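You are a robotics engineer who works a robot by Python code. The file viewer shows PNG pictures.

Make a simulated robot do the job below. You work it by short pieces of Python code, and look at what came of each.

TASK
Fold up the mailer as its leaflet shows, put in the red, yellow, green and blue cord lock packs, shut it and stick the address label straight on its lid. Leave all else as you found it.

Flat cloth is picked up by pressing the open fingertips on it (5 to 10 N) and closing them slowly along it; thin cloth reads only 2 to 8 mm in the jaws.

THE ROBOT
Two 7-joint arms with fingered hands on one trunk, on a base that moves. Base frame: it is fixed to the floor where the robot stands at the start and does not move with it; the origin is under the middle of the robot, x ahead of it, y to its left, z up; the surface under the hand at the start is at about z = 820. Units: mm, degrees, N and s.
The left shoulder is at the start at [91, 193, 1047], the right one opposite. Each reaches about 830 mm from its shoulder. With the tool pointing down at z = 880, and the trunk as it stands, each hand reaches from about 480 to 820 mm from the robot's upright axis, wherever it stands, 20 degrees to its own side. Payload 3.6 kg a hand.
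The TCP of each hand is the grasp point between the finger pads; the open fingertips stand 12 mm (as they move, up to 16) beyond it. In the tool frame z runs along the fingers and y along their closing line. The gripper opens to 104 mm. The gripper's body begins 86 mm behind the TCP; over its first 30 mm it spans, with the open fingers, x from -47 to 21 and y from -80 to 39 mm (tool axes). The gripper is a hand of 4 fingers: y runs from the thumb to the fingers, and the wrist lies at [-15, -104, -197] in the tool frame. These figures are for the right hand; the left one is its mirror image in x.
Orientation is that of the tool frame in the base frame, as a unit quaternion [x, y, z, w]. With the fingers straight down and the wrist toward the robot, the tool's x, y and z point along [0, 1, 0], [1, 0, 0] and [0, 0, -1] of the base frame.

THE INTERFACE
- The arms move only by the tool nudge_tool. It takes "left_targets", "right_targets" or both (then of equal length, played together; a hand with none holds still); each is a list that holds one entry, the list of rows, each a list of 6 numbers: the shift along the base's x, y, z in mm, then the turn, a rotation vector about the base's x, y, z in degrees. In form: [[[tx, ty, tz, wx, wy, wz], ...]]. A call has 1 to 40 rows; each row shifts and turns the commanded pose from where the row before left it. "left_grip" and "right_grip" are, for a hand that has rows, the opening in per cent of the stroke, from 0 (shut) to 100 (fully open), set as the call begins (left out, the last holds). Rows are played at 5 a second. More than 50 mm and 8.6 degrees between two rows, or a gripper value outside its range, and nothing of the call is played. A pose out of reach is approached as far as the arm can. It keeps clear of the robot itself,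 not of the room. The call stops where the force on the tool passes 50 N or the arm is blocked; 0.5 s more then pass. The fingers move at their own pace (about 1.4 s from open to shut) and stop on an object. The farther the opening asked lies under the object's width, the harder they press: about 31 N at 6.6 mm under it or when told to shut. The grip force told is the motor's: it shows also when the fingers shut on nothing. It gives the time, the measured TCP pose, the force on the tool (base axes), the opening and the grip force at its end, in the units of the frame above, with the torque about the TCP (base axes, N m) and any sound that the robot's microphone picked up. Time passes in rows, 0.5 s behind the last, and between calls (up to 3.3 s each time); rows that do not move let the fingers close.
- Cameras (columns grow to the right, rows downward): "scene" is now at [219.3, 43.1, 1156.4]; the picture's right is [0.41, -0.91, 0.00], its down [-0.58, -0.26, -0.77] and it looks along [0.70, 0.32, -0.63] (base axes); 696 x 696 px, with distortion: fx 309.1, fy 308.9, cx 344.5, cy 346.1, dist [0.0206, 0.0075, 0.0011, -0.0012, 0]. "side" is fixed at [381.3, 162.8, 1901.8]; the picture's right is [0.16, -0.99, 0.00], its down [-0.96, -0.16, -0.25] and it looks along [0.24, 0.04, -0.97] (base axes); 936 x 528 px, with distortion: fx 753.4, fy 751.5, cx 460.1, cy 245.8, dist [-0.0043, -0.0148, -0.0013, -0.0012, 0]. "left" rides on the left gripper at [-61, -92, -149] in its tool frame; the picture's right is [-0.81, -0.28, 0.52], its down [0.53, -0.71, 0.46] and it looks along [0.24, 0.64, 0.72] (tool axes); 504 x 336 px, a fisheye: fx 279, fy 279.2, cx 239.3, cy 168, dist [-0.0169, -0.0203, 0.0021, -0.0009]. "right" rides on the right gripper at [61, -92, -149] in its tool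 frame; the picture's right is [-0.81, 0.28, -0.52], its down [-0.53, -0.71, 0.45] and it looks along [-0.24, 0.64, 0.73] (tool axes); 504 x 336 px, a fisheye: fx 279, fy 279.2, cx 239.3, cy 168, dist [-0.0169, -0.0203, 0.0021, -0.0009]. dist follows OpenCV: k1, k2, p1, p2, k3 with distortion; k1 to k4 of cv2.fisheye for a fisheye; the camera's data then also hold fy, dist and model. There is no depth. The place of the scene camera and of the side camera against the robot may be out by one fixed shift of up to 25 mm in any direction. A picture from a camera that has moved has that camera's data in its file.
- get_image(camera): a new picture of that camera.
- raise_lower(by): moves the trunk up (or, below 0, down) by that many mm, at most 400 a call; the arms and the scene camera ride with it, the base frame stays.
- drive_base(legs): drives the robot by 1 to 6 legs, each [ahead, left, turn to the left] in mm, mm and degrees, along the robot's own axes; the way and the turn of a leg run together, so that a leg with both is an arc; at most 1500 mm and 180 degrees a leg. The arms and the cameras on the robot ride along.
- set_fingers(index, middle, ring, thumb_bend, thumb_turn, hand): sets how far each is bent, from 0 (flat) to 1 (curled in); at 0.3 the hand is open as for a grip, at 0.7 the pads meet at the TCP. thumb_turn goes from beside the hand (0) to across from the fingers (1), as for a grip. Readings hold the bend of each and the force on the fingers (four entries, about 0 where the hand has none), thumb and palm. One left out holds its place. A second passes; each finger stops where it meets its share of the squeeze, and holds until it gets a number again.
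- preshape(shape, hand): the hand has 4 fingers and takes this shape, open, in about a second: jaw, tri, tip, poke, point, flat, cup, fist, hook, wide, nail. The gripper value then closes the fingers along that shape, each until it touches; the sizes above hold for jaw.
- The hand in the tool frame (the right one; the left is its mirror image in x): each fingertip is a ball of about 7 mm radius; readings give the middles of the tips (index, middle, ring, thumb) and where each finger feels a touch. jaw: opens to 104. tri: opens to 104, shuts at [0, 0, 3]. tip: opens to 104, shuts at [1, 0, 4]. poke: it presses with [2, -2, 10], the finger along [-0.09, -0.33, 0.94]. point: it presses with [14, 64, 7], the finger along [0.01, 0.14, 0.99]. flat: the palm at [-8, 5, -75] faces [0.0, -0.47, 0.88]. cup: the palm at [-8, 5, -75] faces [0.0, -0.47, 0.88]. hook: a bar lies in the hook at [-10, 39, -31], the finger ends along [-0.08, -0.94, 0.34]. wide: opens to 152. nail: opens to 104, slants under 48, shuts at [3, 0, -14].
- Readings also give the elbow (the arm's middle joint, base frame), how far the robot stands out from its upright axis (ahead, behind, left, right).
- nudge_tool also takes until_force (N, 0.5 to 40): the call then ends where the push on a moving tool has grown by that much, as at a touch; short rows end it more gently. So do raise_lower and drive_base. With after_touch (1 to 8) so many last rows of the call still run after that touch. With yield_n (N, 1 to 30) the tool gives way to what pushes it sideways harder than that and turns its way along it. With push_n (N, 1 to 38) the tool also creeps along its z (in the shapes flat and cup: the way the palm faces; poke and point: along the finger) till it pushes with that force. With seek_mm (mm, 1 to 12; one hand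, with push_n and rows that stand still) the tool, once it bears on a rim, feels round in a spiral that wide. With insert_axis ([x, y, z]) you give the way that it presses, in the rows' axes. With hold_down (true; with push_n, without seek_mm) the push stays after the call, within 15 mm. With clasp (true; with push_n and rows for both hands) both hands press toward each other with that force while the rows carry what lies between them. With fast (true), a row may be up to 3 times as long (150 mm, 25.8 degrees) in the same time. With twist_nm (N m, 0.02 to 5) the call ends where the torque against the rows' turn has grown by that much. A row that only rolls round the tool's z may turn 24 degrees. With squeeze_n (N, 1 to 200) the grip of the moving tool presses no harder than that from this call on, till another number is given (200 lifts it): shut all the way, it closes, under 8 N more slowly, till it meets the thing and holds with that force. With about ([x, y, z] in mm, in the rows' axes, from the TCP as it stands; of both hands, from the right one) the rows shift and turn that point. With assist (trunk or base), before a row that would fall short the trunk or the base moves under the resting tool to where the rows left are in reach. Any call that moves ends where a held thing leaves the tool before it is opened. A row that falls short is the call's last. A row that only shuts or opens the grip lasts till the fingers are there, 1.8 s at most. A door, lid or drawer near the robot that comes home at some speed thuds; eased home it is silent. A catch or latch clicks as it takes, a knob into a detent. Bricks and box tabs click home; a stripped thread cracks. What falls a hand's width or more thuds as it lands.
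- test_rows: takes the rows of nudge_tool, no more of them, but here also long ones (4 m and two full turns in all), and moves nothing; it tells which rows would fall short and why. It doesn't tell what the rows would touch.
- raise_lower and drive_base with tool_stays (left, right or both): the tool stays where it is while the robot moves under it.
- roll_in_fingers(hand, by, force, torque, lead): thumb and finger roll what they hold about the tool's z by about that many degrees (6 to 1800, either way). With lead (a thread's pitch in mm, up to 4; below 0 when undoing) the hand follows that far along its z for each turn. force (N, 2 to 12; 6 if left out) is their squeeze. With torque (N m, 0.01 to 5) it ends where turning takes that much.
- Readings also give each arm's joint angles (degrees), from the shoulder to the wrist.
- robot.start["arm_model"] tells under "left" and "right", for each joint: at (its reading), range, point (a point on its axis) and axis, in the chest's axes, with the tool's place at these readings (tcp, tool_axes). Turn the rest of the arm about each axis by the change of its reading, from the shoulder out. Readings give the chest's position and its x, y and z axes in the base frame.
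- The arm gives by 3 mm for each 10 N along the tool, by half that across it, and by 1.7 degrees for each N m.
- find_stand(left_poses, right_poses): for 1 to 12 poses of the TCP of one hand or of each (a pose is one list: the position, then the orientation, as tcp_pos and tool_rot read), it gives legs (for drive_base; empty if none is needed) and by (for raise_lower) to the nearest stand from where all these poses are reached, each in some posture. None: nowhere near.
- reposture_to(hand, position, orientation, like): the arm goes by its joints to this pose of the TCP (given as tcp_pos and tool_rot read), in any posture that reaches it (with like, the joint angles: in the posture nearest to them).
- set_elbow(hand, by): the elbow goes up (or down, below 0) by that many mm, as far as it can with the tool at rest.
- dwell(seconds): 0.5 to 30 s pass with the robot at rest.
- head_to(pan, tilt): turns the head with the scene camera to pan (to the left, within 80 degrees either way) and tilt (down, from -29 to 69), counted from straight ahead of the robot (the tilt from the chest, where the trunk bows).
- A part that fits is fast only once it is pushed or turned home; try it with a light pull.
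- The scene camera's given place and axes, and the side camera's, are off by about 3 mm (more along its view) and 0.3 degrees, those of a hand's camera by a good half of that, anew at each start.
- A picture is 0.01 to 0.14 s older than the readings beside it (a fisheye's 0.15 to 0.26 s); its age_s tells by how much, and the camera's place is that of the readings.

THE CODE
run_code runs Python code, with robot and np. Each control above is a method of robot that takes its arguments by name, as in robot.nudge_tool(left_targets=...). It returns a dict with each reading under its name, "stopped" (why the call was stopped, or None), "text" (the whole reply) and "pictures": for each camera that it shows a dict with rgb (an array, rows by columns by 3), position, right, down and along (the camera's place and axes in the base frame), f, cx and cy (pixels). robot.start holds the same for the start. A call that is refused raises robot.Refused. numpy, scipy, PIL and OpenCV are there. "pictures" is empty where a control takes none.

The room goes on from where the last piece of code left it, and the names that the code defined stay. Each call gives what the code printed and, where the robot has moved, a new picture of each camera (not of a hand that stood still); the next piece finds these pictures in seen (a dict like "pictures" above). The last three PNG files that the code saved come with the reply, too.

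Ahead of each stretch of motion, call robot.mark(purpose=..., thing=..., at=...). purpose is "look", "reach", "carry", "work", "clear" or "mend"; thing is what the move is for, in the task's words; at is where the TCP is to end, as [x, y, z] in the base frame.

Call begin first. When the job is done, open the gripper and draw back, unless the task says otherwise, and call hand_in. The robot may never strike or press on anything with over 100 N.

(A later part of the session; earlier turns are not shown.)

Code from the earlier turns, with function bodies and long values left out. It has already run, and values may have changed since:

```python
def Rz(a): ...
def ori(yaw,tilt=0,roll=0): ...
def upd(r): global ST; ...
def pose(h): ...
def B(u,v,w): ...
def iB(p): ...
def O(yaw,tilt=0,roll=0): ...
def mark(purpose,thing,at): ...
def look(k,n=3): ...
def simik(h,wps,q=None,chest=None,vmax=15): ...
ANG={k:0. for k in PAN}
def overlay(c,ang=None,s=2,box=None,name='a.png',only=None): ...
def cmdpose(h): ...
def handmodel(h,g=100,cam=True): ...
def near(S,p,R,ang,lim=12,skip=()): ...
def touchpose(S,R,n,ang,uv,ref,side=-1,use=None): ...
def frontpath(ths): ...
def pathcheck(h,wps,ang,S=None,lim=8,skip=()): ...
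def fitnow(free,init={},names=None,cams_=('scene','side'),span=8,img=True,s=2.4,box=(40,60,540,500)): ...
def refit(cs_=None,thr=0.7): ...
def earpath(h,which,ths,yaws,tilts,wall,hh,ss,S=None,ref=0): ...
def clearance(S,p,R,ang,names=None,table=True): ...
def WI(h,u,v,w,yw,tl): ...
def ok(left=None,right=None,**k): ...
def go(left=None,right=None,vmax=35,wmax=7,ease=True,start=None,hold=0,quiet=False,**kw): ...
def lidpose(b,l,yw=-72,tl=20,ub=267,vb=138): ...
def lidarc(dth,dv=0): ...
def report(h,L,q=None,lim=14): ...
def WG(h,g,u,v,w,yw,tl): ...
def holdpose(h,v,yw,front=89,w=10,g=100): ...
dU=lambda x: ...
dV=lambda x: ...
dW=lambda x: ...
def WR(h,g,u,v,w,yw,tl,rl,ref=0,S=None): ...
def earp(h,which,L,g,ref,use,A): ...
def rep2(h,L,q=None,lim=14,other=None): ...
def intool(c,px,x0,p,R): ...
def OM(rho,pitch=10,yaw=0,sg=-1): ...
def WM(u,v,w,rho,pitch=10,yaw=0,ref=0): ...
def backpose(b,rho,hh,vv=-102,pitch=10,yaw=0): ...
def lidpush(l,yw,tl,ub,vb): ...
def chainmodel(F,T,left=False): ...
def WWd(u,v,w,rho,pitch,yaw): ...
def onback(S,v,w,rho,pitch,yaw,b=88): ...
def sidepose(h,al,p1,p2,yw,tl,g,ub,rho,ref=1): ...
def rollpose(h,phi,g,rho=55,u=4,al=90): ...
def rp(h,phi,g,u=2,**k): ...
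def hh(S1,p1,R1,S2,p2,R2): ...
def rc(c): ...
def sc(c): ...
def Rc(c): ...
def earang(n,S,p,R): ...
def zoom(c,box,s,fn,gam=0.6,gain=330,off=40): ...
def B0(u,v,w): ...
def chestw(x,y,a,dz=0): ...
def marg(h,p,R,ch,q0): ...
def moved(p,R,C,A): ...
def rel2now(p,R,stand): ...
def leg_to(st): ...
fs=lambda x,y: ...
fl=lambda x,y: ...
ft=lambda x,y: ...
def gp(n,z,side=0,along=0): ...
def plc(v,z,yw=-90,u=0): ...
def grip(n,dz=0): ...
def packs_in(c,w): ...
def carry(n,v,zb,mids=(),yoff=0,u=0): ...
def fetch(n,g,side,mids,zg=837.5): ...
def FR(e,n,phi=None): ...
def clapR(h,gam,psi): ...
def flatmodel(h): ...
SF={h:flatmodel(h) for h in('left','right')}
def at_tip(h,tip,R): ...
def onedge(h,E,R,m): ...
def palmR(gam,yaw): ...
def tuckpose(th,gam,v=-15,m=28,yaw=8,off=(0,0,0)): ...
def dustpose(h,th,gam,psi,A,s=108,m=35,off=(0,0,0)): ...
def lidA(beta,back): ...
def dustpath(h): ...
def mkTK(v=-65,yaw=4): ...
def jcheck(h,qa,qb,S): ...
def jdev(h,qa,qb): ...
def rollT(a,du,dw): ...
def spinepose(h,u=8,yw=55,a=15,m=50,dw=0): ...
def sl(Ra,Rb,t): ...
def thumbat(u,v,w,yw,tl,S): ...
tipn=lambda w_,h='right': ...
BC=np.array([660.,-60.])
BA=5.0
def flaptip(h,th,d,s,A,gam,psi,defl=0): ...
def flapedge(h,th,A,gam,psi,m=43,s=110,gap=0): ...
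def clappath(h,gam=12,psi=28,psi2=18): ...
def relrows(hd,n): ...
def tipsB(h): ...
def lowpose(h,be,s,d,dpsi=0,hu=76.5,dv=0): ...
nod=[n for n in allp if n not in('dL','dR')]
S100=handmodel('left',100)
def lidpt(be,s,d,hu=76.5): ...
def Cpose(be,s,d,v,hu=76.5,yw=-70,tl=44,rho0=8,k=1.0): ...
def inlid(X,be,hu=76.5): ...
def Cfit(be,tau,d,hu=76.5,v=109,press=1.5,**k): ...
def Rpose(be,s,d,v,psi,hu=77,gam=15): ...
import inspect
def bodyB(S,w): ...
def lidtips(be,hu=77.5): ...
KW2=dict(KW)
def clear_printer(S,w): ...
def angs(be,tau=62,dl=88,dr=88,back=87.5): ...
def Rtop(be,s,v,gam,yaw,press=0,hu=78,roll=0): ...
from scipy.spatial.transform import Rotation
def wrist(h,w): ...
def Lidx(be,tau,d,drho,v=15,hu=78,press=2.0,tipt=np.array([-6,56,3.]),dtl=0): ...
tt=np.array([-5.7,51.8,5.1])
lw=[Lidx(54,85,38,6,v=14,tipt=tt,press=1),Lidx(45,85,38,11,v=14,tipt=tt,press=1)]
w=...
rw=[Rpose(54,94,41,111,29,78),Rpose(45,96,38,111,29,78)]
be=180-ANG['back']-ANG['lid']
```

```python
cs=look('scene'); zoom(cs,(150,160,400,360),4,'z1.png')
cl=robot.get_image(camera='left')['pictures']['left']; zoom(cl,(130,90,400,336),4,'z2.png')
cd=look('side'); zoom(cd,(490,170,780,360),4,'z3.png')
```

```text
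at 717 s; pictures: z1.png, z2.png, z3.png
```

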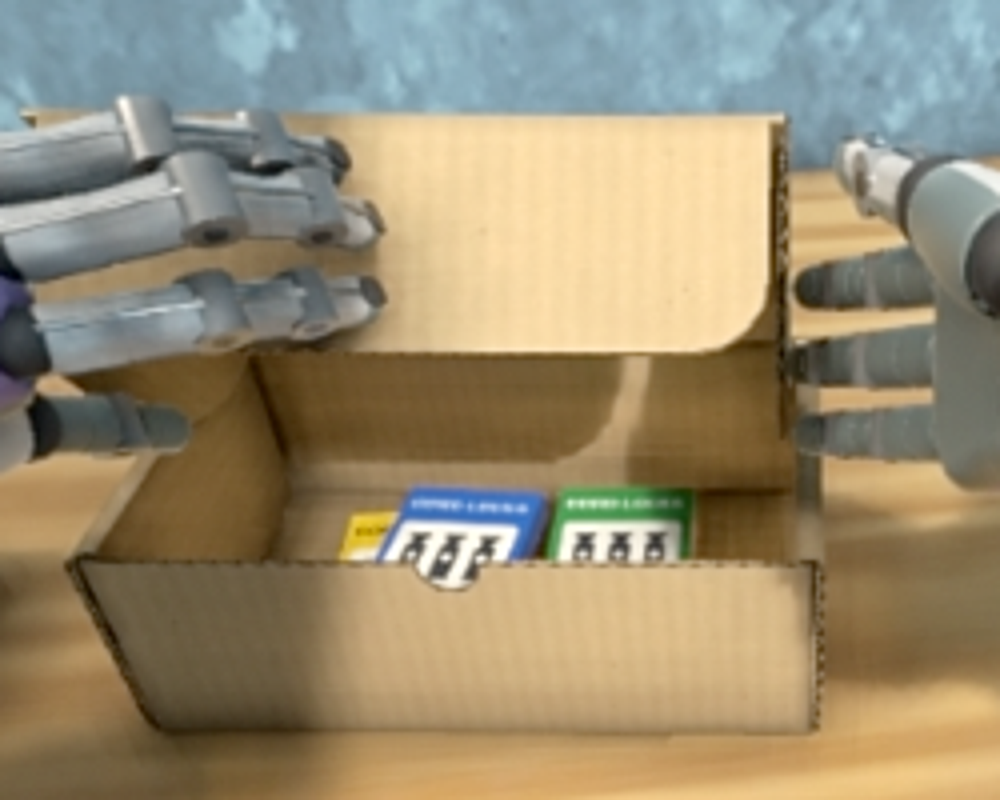

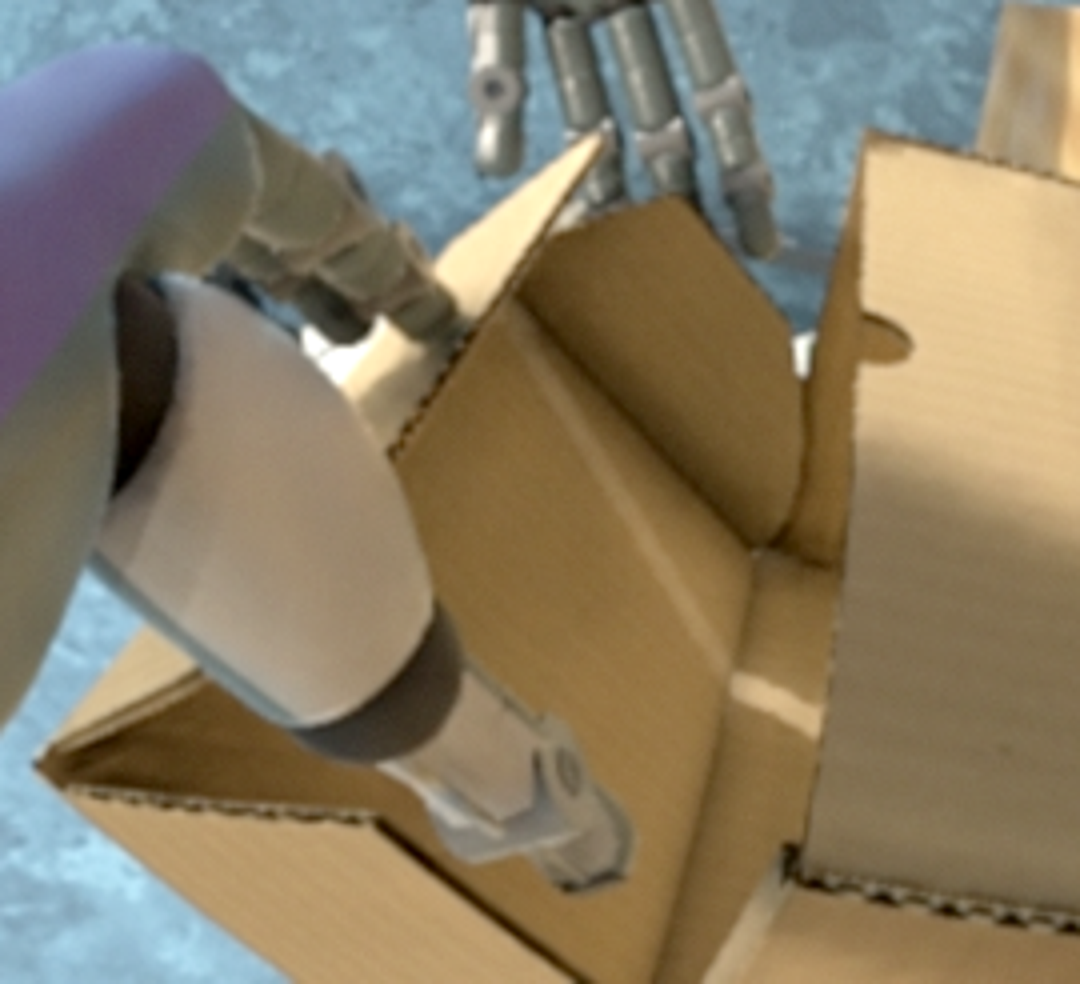

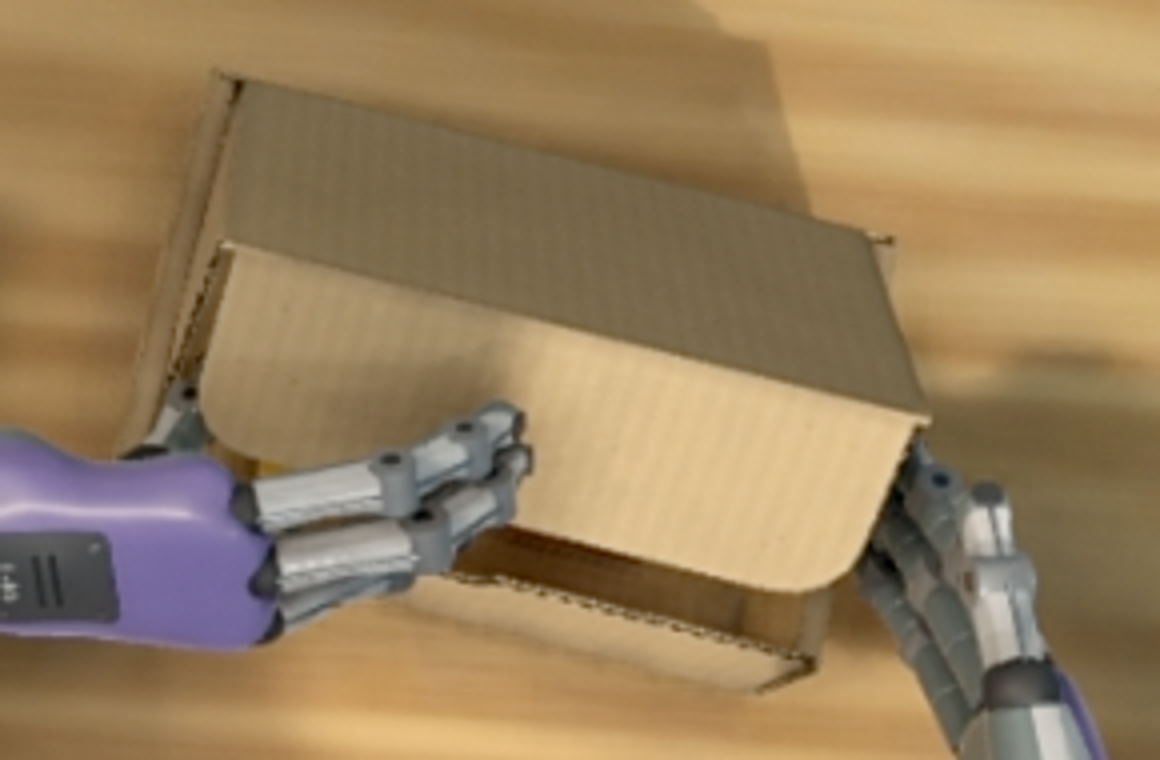

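```python
r=robot.dwell(seconds=0.5); upd(r)
print(r['left_finger forces'],r['left_touch'],r['left_fingertips'],r['right_finger forces'],r['left_mean force'])
print(tipsB('left'))
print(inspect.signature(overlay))
cl=look('left',2)
zoom(cl,(110,170,400,336),4,'z1.png')
zoom(cs,(150,210,260,320),9,'z2.png')
zoom(cd,(500,180,600,310),8,'z3.png')
```

```text
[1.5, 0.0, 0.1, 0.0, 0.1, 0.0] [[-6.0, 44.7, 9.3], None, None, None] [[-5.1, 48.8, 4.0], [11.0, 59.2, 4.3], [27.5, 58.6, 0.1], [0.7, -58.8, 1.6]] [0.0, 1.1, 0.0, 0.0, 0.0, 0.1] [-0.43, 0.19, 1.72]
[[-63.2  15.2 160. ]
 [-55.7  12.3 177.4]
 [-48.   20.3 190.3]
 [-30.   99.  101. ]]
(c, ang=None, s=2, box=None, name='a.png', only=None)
at 718 s; pictures: scene, left, side, z1.png, z2.png, z3.png
```

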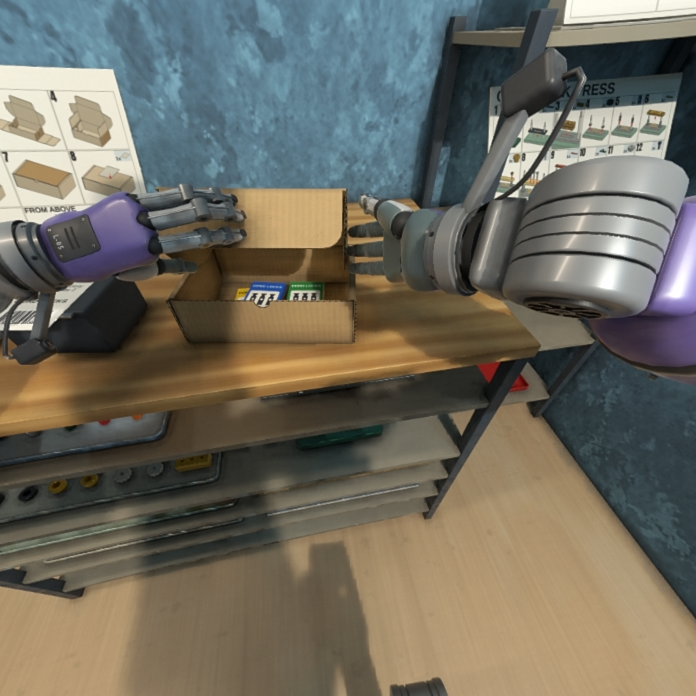

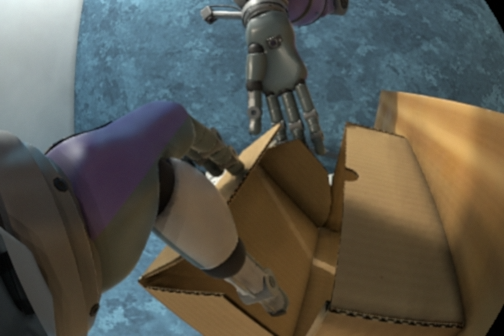

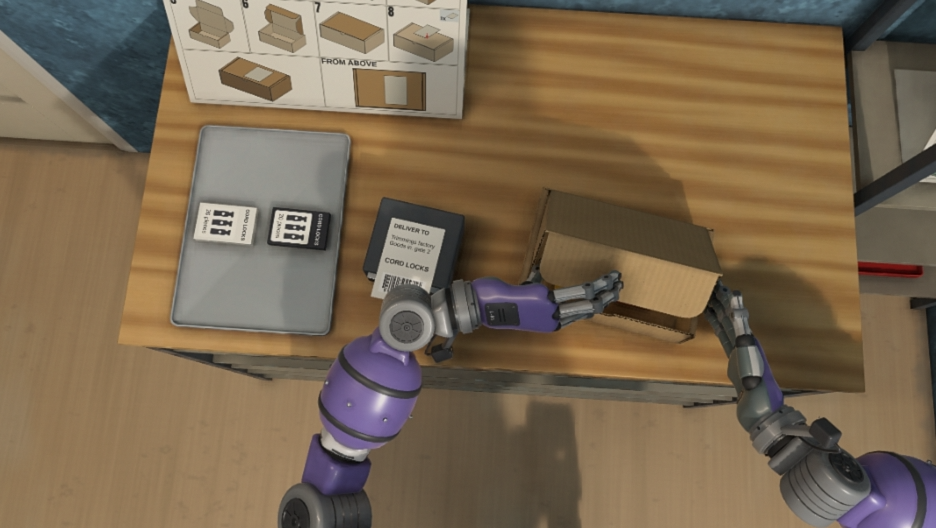

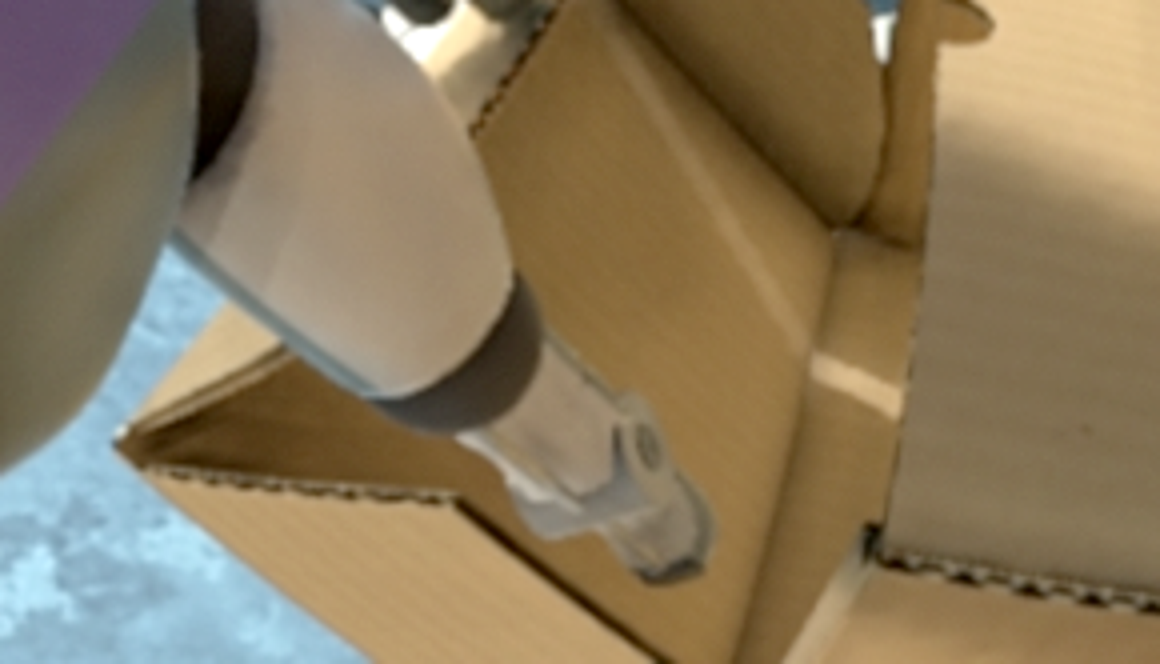

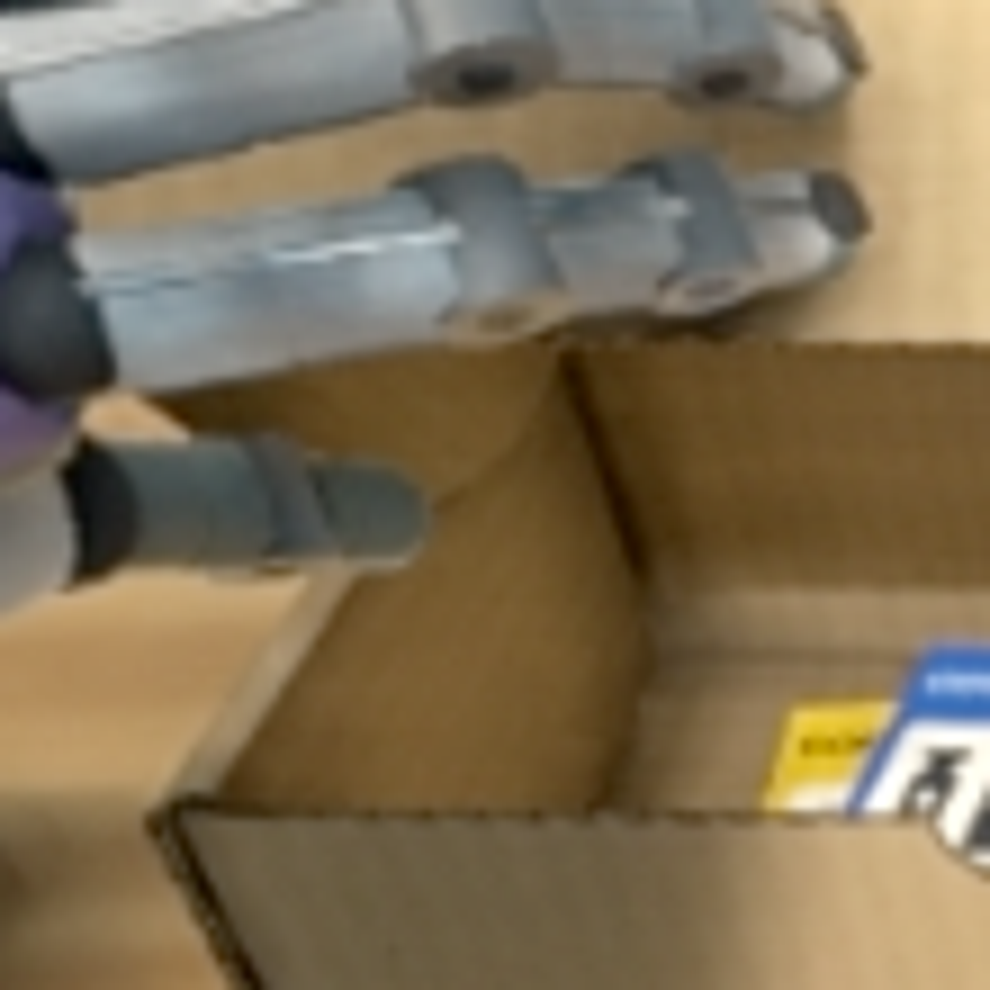

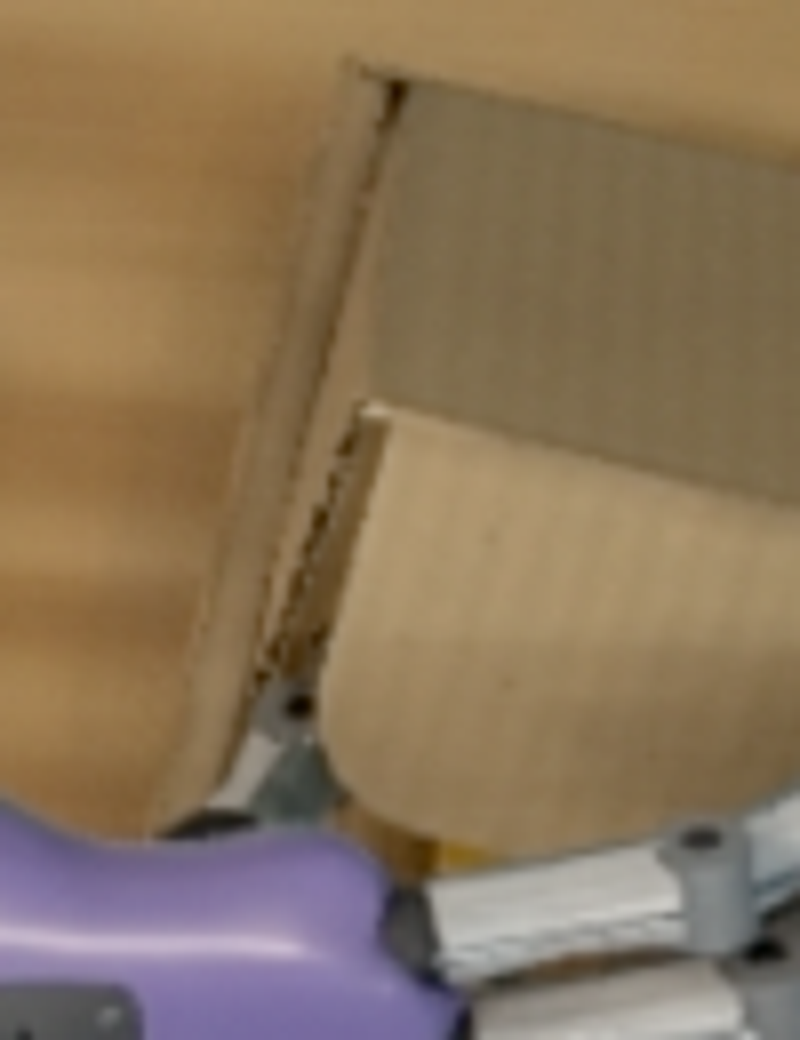

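```python
_=fitnow(['du','dv','yaw','lid','tuck','back'],init={'lid':42,'tuck':85},names=nod,img=False)
be=180-ANG['back']-ANG['lid']; print(BC,BA,be); ANG['dL']=88; ANG['dR']=92
print(tipsB('left'),tipsB('right'))
Rr=cmdpose('right')[1]
def Rt(u,v,w,R=None): return at_tip('right',B(u,v,w),Rr if R is None else R)
def tuckpt(be,tau,d,off=8.3,hu=77.5):
    cu,cw=lidpt(be,149,0,hu); ph=np.radians(tau-be)
    return np.array([cu,cw])+d*np.array([-np.cos(ph),-np.sin(ph)])+off*np.array([-np.sin(ph),np.cos(ph)])
c=tuckpt(be,ANG['tuck'],42); print(c)
for gam,psi in [(15,29),(8,29),(0,29),(8,20),(8,35),(0,35)]:
    R=clapR('right',gam,psi)
    wp=[Rt(-22,-126,124,R),Rt(c[0]-8,-128,c[1]+10,R),Rt(c[0]-8,-50,c[1]+10,R),Rt(c[0],-40,c[1],R),Rt(-71,-40,104,R)]
    print(gam,psi,[simik('right',wp[:i])[0].tolist() for i in (2,4,5)],simik('right',wp)[1], wrist('right',wp[-1]))
    print('   ',pathcheck('right',wp[:4],ANG,SF['right'],lim=6), near(SF['right'],wp[4][0],wp[4][1],angs(28,108),lim=12), hh(S100,*cmdpose('left')[:2],SF['right'],*wp[3][:2]))
```

```text
{'du': 2.6, 'dv': 3.6, 'yaw': -0.4, 'lid': 42.7, 'tuck': 86.1, 'back': 87.5} 1.158
[638.2  -5.7] -4.1707790030613365 49.855631361813806
[[-65.9  11.1 160. ]
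 [-58.4   8.2 177.4]
 [-50.7  16.3 190.3]
 [-33.2  95.2 101. ]] [[ -16.9 -119.8  142.5]
 [ -18.3 -116.   116.6]
 [ -38.3 -119.4  101.3]
 [ -41.2 -131.5  188.2]]
[-57.3 170.8]
15 29 [[84.0, 33.0, -21.0, 144.0, 47.0, -93.0, 145.0], [85.0, 13.0, -33.0, 139.0, 27.0, -99.0, 141.0], [66.0, 9.0, -33.0, 143.0, 15.0, -93.0, 129.0]] 29.1 [ 339.3 -148.5 1039.5]
right near: {'tuck': (0, 2, 0.93)}
    {'tuck': (0, 2, 0.93)} {'front': (9, 2), 'tuck': (3, 1)} (33, 0, 1)
8 29 [[87.0, 24.0, -26.0, 144.0, 37.0, -106.0, 145.0], [88.0, 8.0, -39.0, 137.0, 19.0, -107.0, 142.0], [68.0, 3.0, -38.0, 141.0, 4.0, -100.0, 129.0]] 25.7 [ 330.  -116.8 1046. ]
right near: {'dR': (5, 1, 0.0), 'tuck': (0, 1, 0.94)}
    {'dR': (5, 1, 0.0), 'tuck': (0, 1, 0.94)} {'front': (10, 2), 'tuck': (3, 1)} (33, 0, 1)
0 29 [[91.0, 17.0, -33.0, 144.0, 26.0, -115.0, 145.0], [91.0, 3.0, -44.0, 133.0, 10.0, -114.0, 143.0], [68.0, -5.0, -42.0, 136.0, -10.0, -105.0, 126.0]] 7.8 [ 323.5  -79.3 1051.1]
right near: {'dR': (1, 1, 0.0), 'tuck': (0, 1, 0.94)}
    {'dR': (1, 1, 0.0), 'tuck': (0, 1, 0.94)} {'front': (10, 2), 'tuck': (3, 1)} (32, 0, 10)
8 20 [[73.0, 16.0, -23.0, 144.0, 21.0, -103.0, 128.0], [74.0, 1.0, -37.0, 141.0, 2.0, -100.0, 125.0], [56.0, 2.0, -39.0, 143.0, -8.0, -87.0, 118.0]] 78.2 [ 313.7 -115.7 1008.8]
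right near: {'dR': (3, 1, 0.0), 'tuck': (-4, 2, 0.94)}
    {'dR': (3, 1, 0.0), 'tuck': (-4, 2, 0.94)} {'front': (6, 2), 'tuck': (3, 1)} (33, 0, 1)
8 35 [[95.0, 28.0, -29.0, 143.0, 47.0, -105.0, 153.0], [96.0, 12.0, -40.0, 133.0, 30.0, -107.0, 152.0], [76.0, 7.0, -38.0, 138.0, 14.0, -105.0, 140.0]] 0.0 [ 343.9 -117.9 1069.2]
right near: {'dR': (3, 1, 0.0), 'tuck': (0, 1, 0.94)}
    {'dR': (3, 1, 0.0), 'tuck': (0, 1, 0.94)} {'tuck': (3, 1)} (33, 0, 1)
0 35 [[100.0, 22.0, -36.0, 140.0, 40.0, -115.0, 156.0], [100.0, 8.0, -46.0, 129.0, 25.0, -114.0, 155.0], [78.0, 1.0, -43.0, 134.0, 3.0, -112.0, 139.0]] 2.0 [ 338.1  -80.4 1075.2]
right near: {'dR': (1, 1, 0.0), 'tuck': (0, 1, 0.94)}
    {'dR': (1, 1, 0.0), 'tuck': (0, 1, 0.94)} {'tuck': (3, 1)} (32, 0, 2)
at 718 s; pictures: none, as the robot has not moved
```

```python
S0=handmodel('left',0); print(S0[:4])
def Ltop(be,s,v,yw=-70,tl=30,press=0,hu=77.5):
    R=O(yw,tl)
    n=Rz(BA)@np.array([np.sin(np.radians(be)),0,np.cos(np.radians(be))])
    X=S0[:4,:3]@R.T; k=np.argmin(X@n)
    u,w_=lidpt(be,s,-8.3+press,hu)
    p=B(u,v,w_)-X[k]
    return (p,R)
def shift(wps,dx,dy=0): 
    d=Rz(5.3)@np.array([dx,dy,0.]); return [(w[0]+d,w[1]) for w in wps]
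def ramp(h,dx,dy=0): return shift([cmdpose(h)[:2]],dx,dy)
for dx in (50,70,90):
    R=clapR('right',15,29)
    wp=[Rt(-22,-126,124,R),Rt(c[0]-8,-128,c[1]+10,R),Rt(c[0]-8,-50,c[1]+10,R),Rt(c[0],-40,c[1],R),Rt(-71,-40,104,R)]
    W=ramp('right',dx)+shift(wp,dx)
    print(dx,'R',[simik('right',W[:i])[0].tolist() for i in (1,3,5,6)],simik('right',W)[1])
    lp=[Ltop(48,80,0),Ltop(26,80,0),Ltop(0,135,0)]
    W=ramp('left',dx)+shift(lp,dx)
    print(dx,'L',[simik('left',W[:i])[0].tolist() for i in (1,2,3,4)],simik('left',W)[1])
    lab=[(np.array([470,282,900.]),ori(-4,85)),(np.array([545,277,895.]),ori(-4,85)),(np.array([545,277,960.]),ori(-4,80)),(B(-50,-17,110),ori(-4,78)),(B(-50,-17,92),ori(-4,78))]
    W2=W+shift([(B(-100,100,160),O(-40,55))]+lab,dx)
    print(dx,'lab',[simik('left',W2[:i])[0].tolist() for i in (6,7,9,10)],simik('left',W2)[1:])
```

```text
[[-6.  7.  4.  7.]
 [11.  7.  4.  7.]
 [27.  8.  0.  7.]
 [-0. -8.  3.  7.]]
50 R [[77.0, 35.0, -29.0, 128.0, 40.0, -70.0, 133.0], [82.0, 27.0, -19.0, 137.0, 44.0, -91.0, 134.0], [85.0, 12.0, -31.0, 129.0, 28.0, -92.0, 134.0], [69.0, 10.0, -30.0, 133.0, 19.0, -86.0, 126.0]] 0.0
50 L [[78.0, 25.0, -11.0, 82.0, 111.0, -70.0, -103.0], [119.0, 7.0, -30.0, 26.0, 95.0, -82.0, -70.0], [109.0, 13.0, -30.0, 45.0, 95.0, -79.0, -61.0], [93.0, 24.0, -32.0, 75.0, 98.0, -74.0, -50.0]] 0.0
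50 lab [[36.0, -1.0, 38.0, 112.0, 114.0, -43.0, -92.0], [47.0, -1.0, 34.0, 99.0, 110.0, -43.0, -98.0], [42.0, -15.0, -12.0, 111.0, 20.0, -5.0, -34.0], [41.0, -13.0, -13.0, 108.0, 11.0, -2.0, -23.0]] (np.float64(0.0), array([154.,  38., 748.]))
70 R [[77.0, 31.0, -27.0, 124.0, 40.0, -71.0, 128.0], [83.0, 26.0, -19.0, 133.0, 44.0, -89.0, 131.0], [85.0, 12.0, -30.0, 125.0, 28.0, -89.0, 131.0], [70.0, 9.0, -29.0, 129.0, 20.0, -83.0, 125.0]] 0.0
70 L [[82.0, 22.0, -10.0, 75.0, 110.0, -73.0, -105.0], [128.0, 1.0, -25.0, 2.0, 91.0, -82.0, -82.0], [154.0, -9.0, -20.0, 2.0, 92.0, -83.0, -115.0], [96.0, 21.0, -29.0, 68.0, 96.0, -77.0, -53.0]] 17.1
70 lab [[39.0, -0.0, 36.0, 109.0, 113.0, -43.0, -93.0], [51.0, -1.0, 34.0, 95.0, 109.0, -43.0, -99.0], [45.0, -15.0, -11.0, 106.0, 24.0, -4.0, -37.0], [45.0, -13.0, -12.0, 104.0, 16.0, -1.0, -27.0]] (np.float64(14.5), array([173.,  41., 752.]))
90 R [[77.0, 26.0, -23.0, 119.0, 40.0, -72.0, 122.0], [83.0, 24.0, -19.0, 129.0, 43.0, -87.0, 128.0], [86.0, 11.0, -29.0, 121.0, 29.0, -86.0, 129.0], [72.0, 9.0, -29.0, 125.0, 22.0, -81.0, 124.0]] 0.0
90 L [[85.0, 20.0, -10.0, 68.0, 108.0, -75.0, -108.0], [120.0, 5.0, -23.0, 19.0, 88.0, -82.0, -73.0], [117.0, 6.0, -25.0, 24.0, 90.0, -82.0, -73.0], [99.0, 17.0, -28.0, 59.0, 94.0, -79.0, -58.0]] 35.6
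90 lab [[42.0, 0.0, 36.0, 105.0, 112.0, -43.0, -94.0], [54.0, -1.0, 34.0, 91.0, 109.0, -44.0, -101.0], [49.0, -15.0, -10.0, 102.0, 29.0, -3.0, -41.0], [48.0, -13.0, -11.0, 100.0, 22.0, 0.0, -32.0]] (np.float64(35.6), array([191.,  45., 757.]))
at 718 s; pictures: none, as the robot has not moved
```

```python
SR=SF['right']; print(SR[:4])
def Rtop(be,s,v,gam,yaw,roll=0,press=0,hu=77.5):
    R=palmR(gam,yaw)
    if roll:
        ax=Rz(BA)@np.array([np.cos(np.radians(yaw))*np.cos(np.radians(gam)),np.sin(np.radians(yaw))*np.cos(np.radians(gam)),-np.sin(np.radians(gam))])
        R=Rotation.from_rotvec(np.radians(roll)*ax).as_matrix()@R
    n=Rz(BA)@np.array([np.sin(np.radians(be)),0,np.cos(np.radians(be))])
    X=SR[:3,:3]@R.T; k=np.argmin(X@n)
    u,w_=lidpt(be,s,-8.3+press,hu)
    return (B(u,v,w_)-X[k],R),k
for gam in (30,45):
  for yaw in (60,75,90):
    for roll in (-20,-40,-60):
        pz,k=Rtop(49,85,-55,gam,yaw,roll)
        mid=(B(-40,-190,230),sl(cmdpose('right')[1],pz[1],0.5))
        q,e,el=simik('right',[mid,pz])
        print(gam,yaw,roll,k,iB(pz[0]),q,e,el, near(SR[3:],pz[0],pz[1],angs(49,86),lim=6))
```

```text
[[ 12.   96.  -24.3   7. ]
 [-11.  105.8 -19.    7. ]
 [-33.2  96.8 -24.3   7. ]
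 [ 40.3  56.6 -47.    7. ]]
30 60 -20 0 [  11.4 -152.3  129.9] [121.  41. -65.  95.  79. -76. -14.] 0.0 [ 393. -437. 1038.] {'lid': (-5, 6), 'tuck': (-5, 20), 'dR': (-4, 6)}
30 60 -40 0 [  30.9 -154.7  143.1] [121.  42. -65. 100.  70. -74. -26.] 0.0 [ 392. -438. 1039.] {'lid': (-5, 6), 'tuck': (2, 20), 'dR': (-5, 20)}
30 60 -60 0 [  46.3 -151.7  160.9] [119.  42. -65. 105.  60. -71. -38.] 0.0 [ 390. -442. 1032.] {'lid': (-5, 6), 'tuck': (5, 25), 'dR': (-8, 20)}
30 75 -20 0 [  37.1 -153.2  129.9] [119.  38. -61.  82.  88. -77. -39.] 0.0 [ 403. -420. 1033.] {'lid': (-2, 20), 'dR': (-7, 20)}
30 75 -40 0 [  56.6 -150.6  143.1] [118.  39. -60.  89.  80. -72. -51.] 0.0 [ 398. -428. 1027.] {'lid': (0, 1), 'dR': (-6, 19)}
30 75 -60 0 [  70.7 -143.7  160.9] [170. -23. 147.  95. -78. -60. 172.] 375.1 [ 341. -147. 1235.] {'lid': (0, 1), 'dR': (-7, 19)}
30 90 -20 0 [  62.2 -147.5  129.9] [121.  31. -59.  64.  95. -83. -63.] 0.0 [ 419. -384. 1040.] {'lid': (-7, 19), 'dR': (-8, 19)}
30 90 -40 0 [  80.4 -139.9  143.1] [118.  33. -55.  73.  90. -76. -76.] 0.0 [ 412. -399. 1025.] {'lid': (-3, 19), 'dR': (-4, 19)}
30 90 -60 0 [  92.2 -129.6  160.9] [165. -23. 142.  81. -81. -74. 172.] 379.4 [ 356. -150. 1219.] {'lid': (-4, 0), 'dR': (-4, 0)}
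45 60 -20 0 [  11.1 -152.8  154.3] [133.  32. -75.  81.  85. -88. -18.] 0.0 [ 414. -389. 1091.] {'lid': (-4, 20), 'tuck': (-6, 20)}
45 60 -40 0 [  32.2 -152.5  165.1] [133.  32. -74.  86.  77. -86. -31.] 0.0 [ 413. -391. 1090.] {'lid': (-5, 20), 'tuck': (-9, 20), 'dR': (3, 20)}
45 60 -60 0 [  49.6 -145.8  179.7] [ 124.  -23.   59.  106.  -69. -105.  172.] 381.8 [ 412. -148. 1056.] {'lid': (-4, 20), 'tuck': (-3, 20), 'dR': (-6, 20)}
45 75 -20 0 [  37.  -153.9  154.3] [132.  29. -73.  71.  90. -88. -40.] 0.0 [ 419. -375. 1088.] {'lid': (-8, 19), 'tuck': (-3, 20), 'dR': (0, 20)}
45 75 -40 0 [  57.3 -148.1  165.1] [130.  31. -70.  78.  82. -84. -53.] 0.0 [ 417. -384. 1080.] {'lid': (-8, 19), 'tuck': (2, 20), 'dR': (-5, 20)}
45 75 -60 0 [  72.4 -137.1  179.7] [143. -23.  90. 107. -70. -93. 172.] 351.4 [ 400. -153. 1138.] {'lid': (-8, 19), 'dR': (-7, 19)}
45 90 -20 0 [  62.2 -148.2  154.3] [132.  23. -71.  56.  93. -90. -63.] 0.0 [ 428. -345. 1091.] {'lid': (-5, 0), 'dR': (3, 19)}
45 90 -40 0 [  80.4 -137.4  165.1] [160. -23. 126.  70. -94. -79. 172.] 261.5 [ 369. -151. 1201.] {'lid': (-6, 0), 'dR': (1, 19)}
45 90 -60 0 [  92.2 -122.9  179.7] [166. -23. 137.  76. -92. -71. 172.] 281.4 [ 351. -149. 1224.] {'lid': (-3, 0), 'dR': (0, 0)}
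at 718 s; pictures: none, as the robot has not moved
```

```python
AX=np.array([17.5,-88.8,0]); HD=5.3
def under(wps,a,l,t):
    d=Rz(HD)@np.array([a,l,0.]); Q=Rz(-t)
    return [(AX+Q@(w[0]-AX-d),Q@w[1]) for w in wps]
def rollR(gam,psi,roll):
    R=clapR('right',gam,psi)
    ax=Rz(BA)@np.array([np.cos(np.radians(gam))*np.cos(np.radians(psi)),np.sin(np.radians(gam))*np.cos(np.radians(psi)),-np.sin(np.radians(psi))])
    return Rotation.from_rotvec(np.radians(roll)*ax).as_matrix()@R
for rl in (-40,0,40):
    R=rollR(10,29,rl); X=SR[:4,:3]@R.T@Rz(BA); print(rl,(X-X[1]).round().tolist())
for leg in [(0,0,0),(-20,0,-8),(-30,0,-10),(-20,0,-14),(-40,0,-8)]:
    R=clapR('right',12,29)
    wp=[cmdpose('right')[:2],Rt(-22,-128,124,R),Rt(c[0]-8,-130,c[1]+10,R),Rt(c[0]-8,-50,c[1]+10,R),Rt(c[0],-35,c[1],R),Rt(-71,-35,104,R)]
    W=under(wp,*leg)
    print(leg,'R',[simik('right',W[:i])[0].tolist() for i in (1,3,5,6)],simik('right',W)[1])
    lp=[cmdpose('left')[:2],Ltop(48,85,0,-65,32),Ltop(26,80,0,-65,32),Ltop(0,135,0,-65,32)]
    W=under(lp,*leg)
    print(leg,'L',[simik('left',W[:i])[0].tolist() for i in (1,2,3,4)],simik('left',W)[1])
for w,b_,t_ in zip(lp[1:],(48,26,0),(86,108,90)): print(near(S0,w[0],w[1],angs(b_,t_),lim=10),near(S0[4:],w[0],w[1],angs(b_,t_),lim=10))
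```

```text
-40 [[-3.0, 13.0, 22.0], [0.0, 0.0, 0.0], [-15.0, -16.0, -11.0], [-33.0, 22.0, 65.0]]
0 [[2.0, -2.0, 25.0], [0.0, 0.0, 0.0], [-20.0, -2.0, -14.0], [-24.0, -11.0, 72.0]]
40 [[1.0, -16.0, 20.0], [0.0, 0.0, 0.0], [-19.0, 12.0, -9.0], [-26.0, -43.0, 58.0]]
(0, 0, 0) R [[87.0, 51.0, -45.0, 139.0, 38.0, -64.0, 153.0], [85.0, 30.0, -23.0, 144.0, 44.0, -98.0, 146.0], [86.0, 10.0, -36.0, 138.0, 23.0, -102.0, 141.0], [67.0, 6.0, -36.0, 141.0, 10.0, -96.0, 130.0]] 30.5
(0, 0, 0) L [[72.0, 37.0, -19.0, 97.0, 122.0, -58.0, -102.0], [102.0, 21.0, -32.0, 69.0, 96.0, -72.0, -45.0], [97.0, 24.0, -32.0, 76.0, 96.0, -70.0, -44.0], [84.0, 32.0, -31.0, 96.0, 95.0, -65.0, -37.0]] 0.0
(-20, 0, -8) R [[76.0, 21.0, -30.0, 129.0, 37.0, -77.0, 127.0], [86.0, 17.0, -28.0, 137.0, 38.0, -96.0, 136.0], [88.0, 3.0, -40.0, 127.0, 23.0, -94.0, 137.0], [72.0, 2.0, -42.0, 131.0, 13.0, -89.0, 130.0]] 0.0
(-20, 0, -8) L [[64.0, 32.0, 3.0, 97.0, 111.0, -70.0, -97.0], [98.0, 29.0, -25.0, 71.0, 94.0, -74.0, -44.0], [93.0, 31.0, -25.0, 78.0, 95.0, -72.0, -44.0], [78.0, 40.0, -22.0, 97.0, 96.0, -66.0, -38.0]] 0.0
(-30, 0, -10) R [[77.0, 17.0, -31.0, 125.0, 37.0, -76.0, 124.0], [86.0, 14.0, -29.0, 134.0, 38.0, -94.0, 134.0], [89.0, 1.0, -41.0, 124.0, 23.0, -92.0, 136.0], [74.0, 1.0, -43.0, 128.0, 14.0, -86.0, 130.0]] 0.0
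(-30, 0, -10) L [[64.0, 31.0, 7.0, 96.0, 109.0, -72.0, -97.0], [98.0, 30.0, -23.0, 69.0, 94.0, -75.0, -45.0], [92.0, 33.0, -23.0, 76.0, 95.0, -72.0, -45.0], [78.0, 41.0, -19.0, 96.0, 97.0, -67.0, -39.0]] 0.0
(-20, 0, -14) R [[77.0, 12.0, -33.0, 124.0, 36.0, -77.0, 122.0], [88.0, 11.0, -33.0, 133.0, 37.0, -93.0, 134.0], [90.0, -2.0, -45.0, 122.0, 24.0, -90.0, 137.0], [75.0, -1.0, -47.0, 126.0, 14.0, -85.0, 131.0]] 0.0
(-20, 0, -14) L [[58.0, 33.0, 15.0, 101.0, 109.0, -73.0, -94.0], [93.0, 37.0, -19.0, 77.0, 95.0, -75.0, -42.0], [87.0, 39.0, -18.0, 83.0, 96.0, -72.0, -41.0], [70.0, 47.0, -13.0, 102.0, 98.0, -65.0, -37.0]] 0.0
(-40, 0, -8) R [[78.0, 20.0, -31.0, 124.0, 38.0, -74.0, 125.0], [86.0, 16.0, -28.0, 133.0, 38.0, -94.0, 133.0], [88.0, 3.0, -39.0, 123.0, 23.0, -91.0, 135.0], [74.0, 2.0, -41.0, 127.0, 14.0, -86.0, 129.0]] 0.0
(-40, 0, -8) L [[68.0, 31.0, 2.0, 92.0, 110.0, -71.0, -99.0], [102.0, 26.0, -25.0, 63.0, 94.0, -76.0, -49.0], [96.0, 29.0, -25.0, 70.0, 95.0, -73.0, -47.0], [81.0, 37.0, -22.0, 92.0, 96.0, -68.0, -41.0]] 0.0
{'lid': (-6, 25), 'tuck': (-1, 26)} {'lid': (-6, 21), 'tuck': (-1, 22)}
{'lid': (-2, 3)} {'lid': (1, 18)}
{'lid': (-1, 3), 'tuck': (6, 3)} {'lid': (4, 18), 'tuck': (7, 18)}
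at 718 s; pictures: none, as the robot has not moved
```

```python
def Ltop(be,s,v,yw=-70,tl=30,press=0,hu=77.5,lean=0):
    R=Rotation.from_rotvec(np.radians(lean)*(Rz(BA)@np.array([0,1,0.]))).as_matrix()@O(yw,tl)
    n=Rz(BA)@np.array([np.sin(np.radians(be)),0,np.cos(np.radians(be))])
    X=S0[:4,:3]@R.T; k=np.argmin(X@n)
    u,w_=lidpt(be,s,-8.3+press,hu)
    return (B(u,v,w_)-X[k],R)
leg=(-30,0,-9)
for yw,tl,lean in [(-65,20,0),(-65,20,15),(-75,20,0),(-75,20,15),(-85,20,0),(-85,20,10),(-75,30,15),(-60,10,10),(-90,10,0)]:
  for s,v in [(95,10),(110,10)]:
    w=Ltop(49,s,v,yw,tl,lean=lean)
    W=under([cmdpose('left')[:2],w],*leg)
    q,e,el=simik('left',W)
    print(yw,tl,lean,s,q,e,near(S0[[i for i in range(4,len(S0)) if i not in (4,18)]],w[0],w[1],angs(49,86),lim=10))
```

```text
-65 20 0 95 [109.  31. -35.  65.  93. -80. -41.] 0.0 {'lid': (-1, 16), 'tuck': (6, 19)}
-65 20 0 110 [109.  32. -35.  68.  94. -80. -39.] 0.0 {'lid': (-1, 16), 'tuck': (4, 19)}
-65 20 15 95 [119.  24. -43.  43.  98. -89. -41.] 0.0 {'lid': (1, 16)}
-65 20 15 110 [119.  26. -44.  48.  99. -89. -37.] 0.0 {'lid': (1, 16)}
-75 20 0 95 [114.  27. -38.  52.  99. -87. -55.] 0.0 {'lid': (0, 16)}
-75 20 0 110 [114.  29. -38.  56. 100. -87. -52.] 0.0 {'lid': (0, 16)}
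-75 20 15 95 [129.  14. -44.  12.  99. -98. -63.] 2.7 {'lid': (2, 16)}
-75 20 15 110 [126.  19. -44.  26. 102. -97. -55.] 0.0 {'lid': (2, 16)}
-85 20 0 95 [125.  19. -41.  22. 101. -98. -76.] 0.0 {'lid': (2, 16)}
-85 20 0 110 [122.  23. -41.  33. 104. -97. -70.] 0.0 {'lid': (2, 16)}
-85 20 10 95 [ 126.   16.  -41.   19.  101. -102.  -68.] 17.8 {'lid': (3, 16)}
-85 20 10 110 [ 133.   11.  -44.    4.  101. -104.  -75.] 9.4 {'lid': (3, 16)}
-75 30 15 95 [118.  21. -35.  31. 103. -93. -55.] 0.0 {'lid': (1, 16)}
-75 30 15 110 [117.  24. -35.  39. 104. -93. -50.] 0.0 {'lid': (1, 16)}
-60 10 10 95 [122.  25. -50.  48.  93. -88. -35.] 0.0 {'lid': (2, 16)}
-60 10 10 110 [122.  27. -50.  52.  95. -88. -32.] 0.0 {'lid': (2, 16)}
-90 10 0 95 [ 130.   16.  -49.   19.   99. -102.  -79.] 12.2 {'lid': (6, 16)}
-90 10 0 110 [ 133.   14.  -52.   13.  100. -103.  -81.] 2.9 {'lid': (6, 16)}
at 718 s; pictures: none, as the robot has not moved
```

```python
mark('reach','mailer tuck flap (room for the right arm)',Rt(c[0],-35,c[1],clapR('right',12,29))[0])
r=robot.drive_base(legs=[[-30,0,-9]],tool_stays='both'); upd(r)
print(r['stopped'],r['robot x, y, heading'],r['left_tcp_pos'],r['right_tcp_pos'],r['left_joint angles'],r['right_joint angles'],r['left_finger forces'],r['right_finger forces'])
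r=robot.head_to(pan=10,tilt=42); upd(r)
print(r['text'][:300])
```

```text
None [-12.5, -92.2, -4.0] [594.1, 46.5, 957.8] [533.1, -74.4, 993.0] [67.7, 49.7, -15.7, 94.8, 132.4, -54.0, -109.0] [99.9, 39.5, -60.0, 125.8, 39.8, -56.0, 150.8] [1.3, 0.1, 0.1, 0.0, 0.1, 0.0] [0.1, 0.1, 0.0, 0.0, 0.1, 0.0]
time_s: 721.7
left_tcp_pos: [593.9, 46.5, 958.0]
left_tool_rot: [0.832, -0.024, 0.412, 0.369]
left_contact_force: [0.1, -1.1, 0.6]
left_ft_torque: [-0.06, 0.02, -0.01]
left_gripper_width: 101.7
left_finger_force: 0.0
left_shape: jaw
left_bend: [0.35, 0.3, 0.3, 0.3, 0.97]
left_finger forces: [1.4, 0.
at 722 s; pictures: scene, side
```

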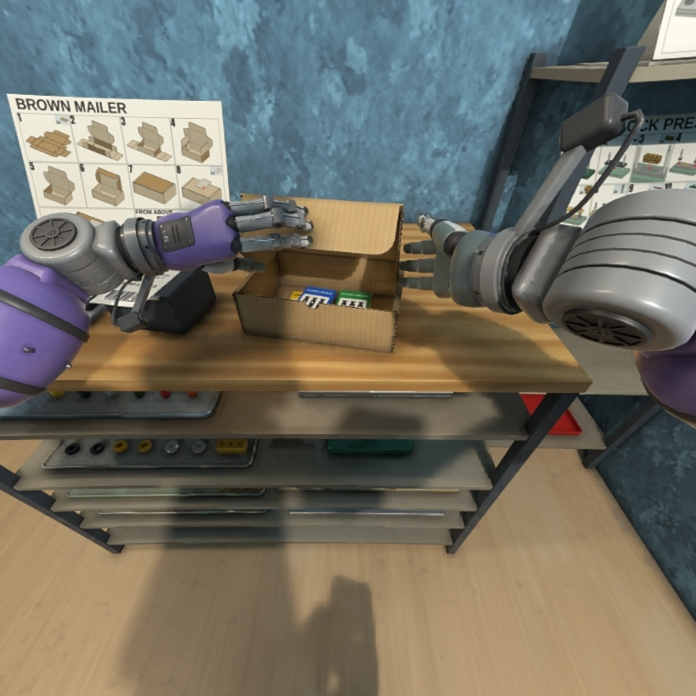

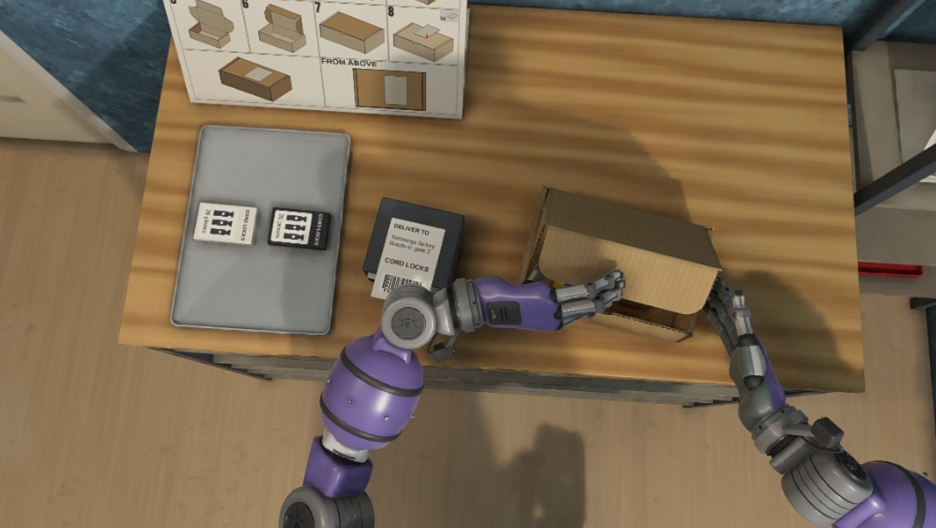

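```python
_=fitnow(['du','dv','yaw','lid','tuck','back'],init={'lid':42,'tuck':82},names=nod,img=True,box=(140,130,520,420),s=3)
be=180-ANG['back']-ANG['lid']; print(BC,BA,be); 
print(tipsB('left'),tipsB('right'))
print(iB(cmdpose('left')[0]),iB(pose('left')[0]),iB(cmdpose('right')[0]),iB(pose('right')[0]))
```

```text
{'du': -0.3, 'dv': 2.6, 'yaw': -0.8, 'lid': 41.1, 'tuck': 89.1, 'back': 86.3} 1.223
[638.1  -3.1] -4.951653276899094 52.57352436438928
[[-63.5   2.6 163.7]
 [-54.8   2.1 179.3]
 [-47.2  10.2 192.2]
 [-30.2  89.2 102.9]] [[ -15.3 -125.6  141.5]
 [ -16.8 -122.4  116.2]
 [ -36.8 -125.3  100.3]
 [ -39.5 -137.7  187.2]]
[-48.3  45.6 138. ] [-48.3  45.6 138. ] [-98.6 -80.  173.1] [-98.6 -80.  173.1]
at 722 s; pictures: a.png, b.png
```

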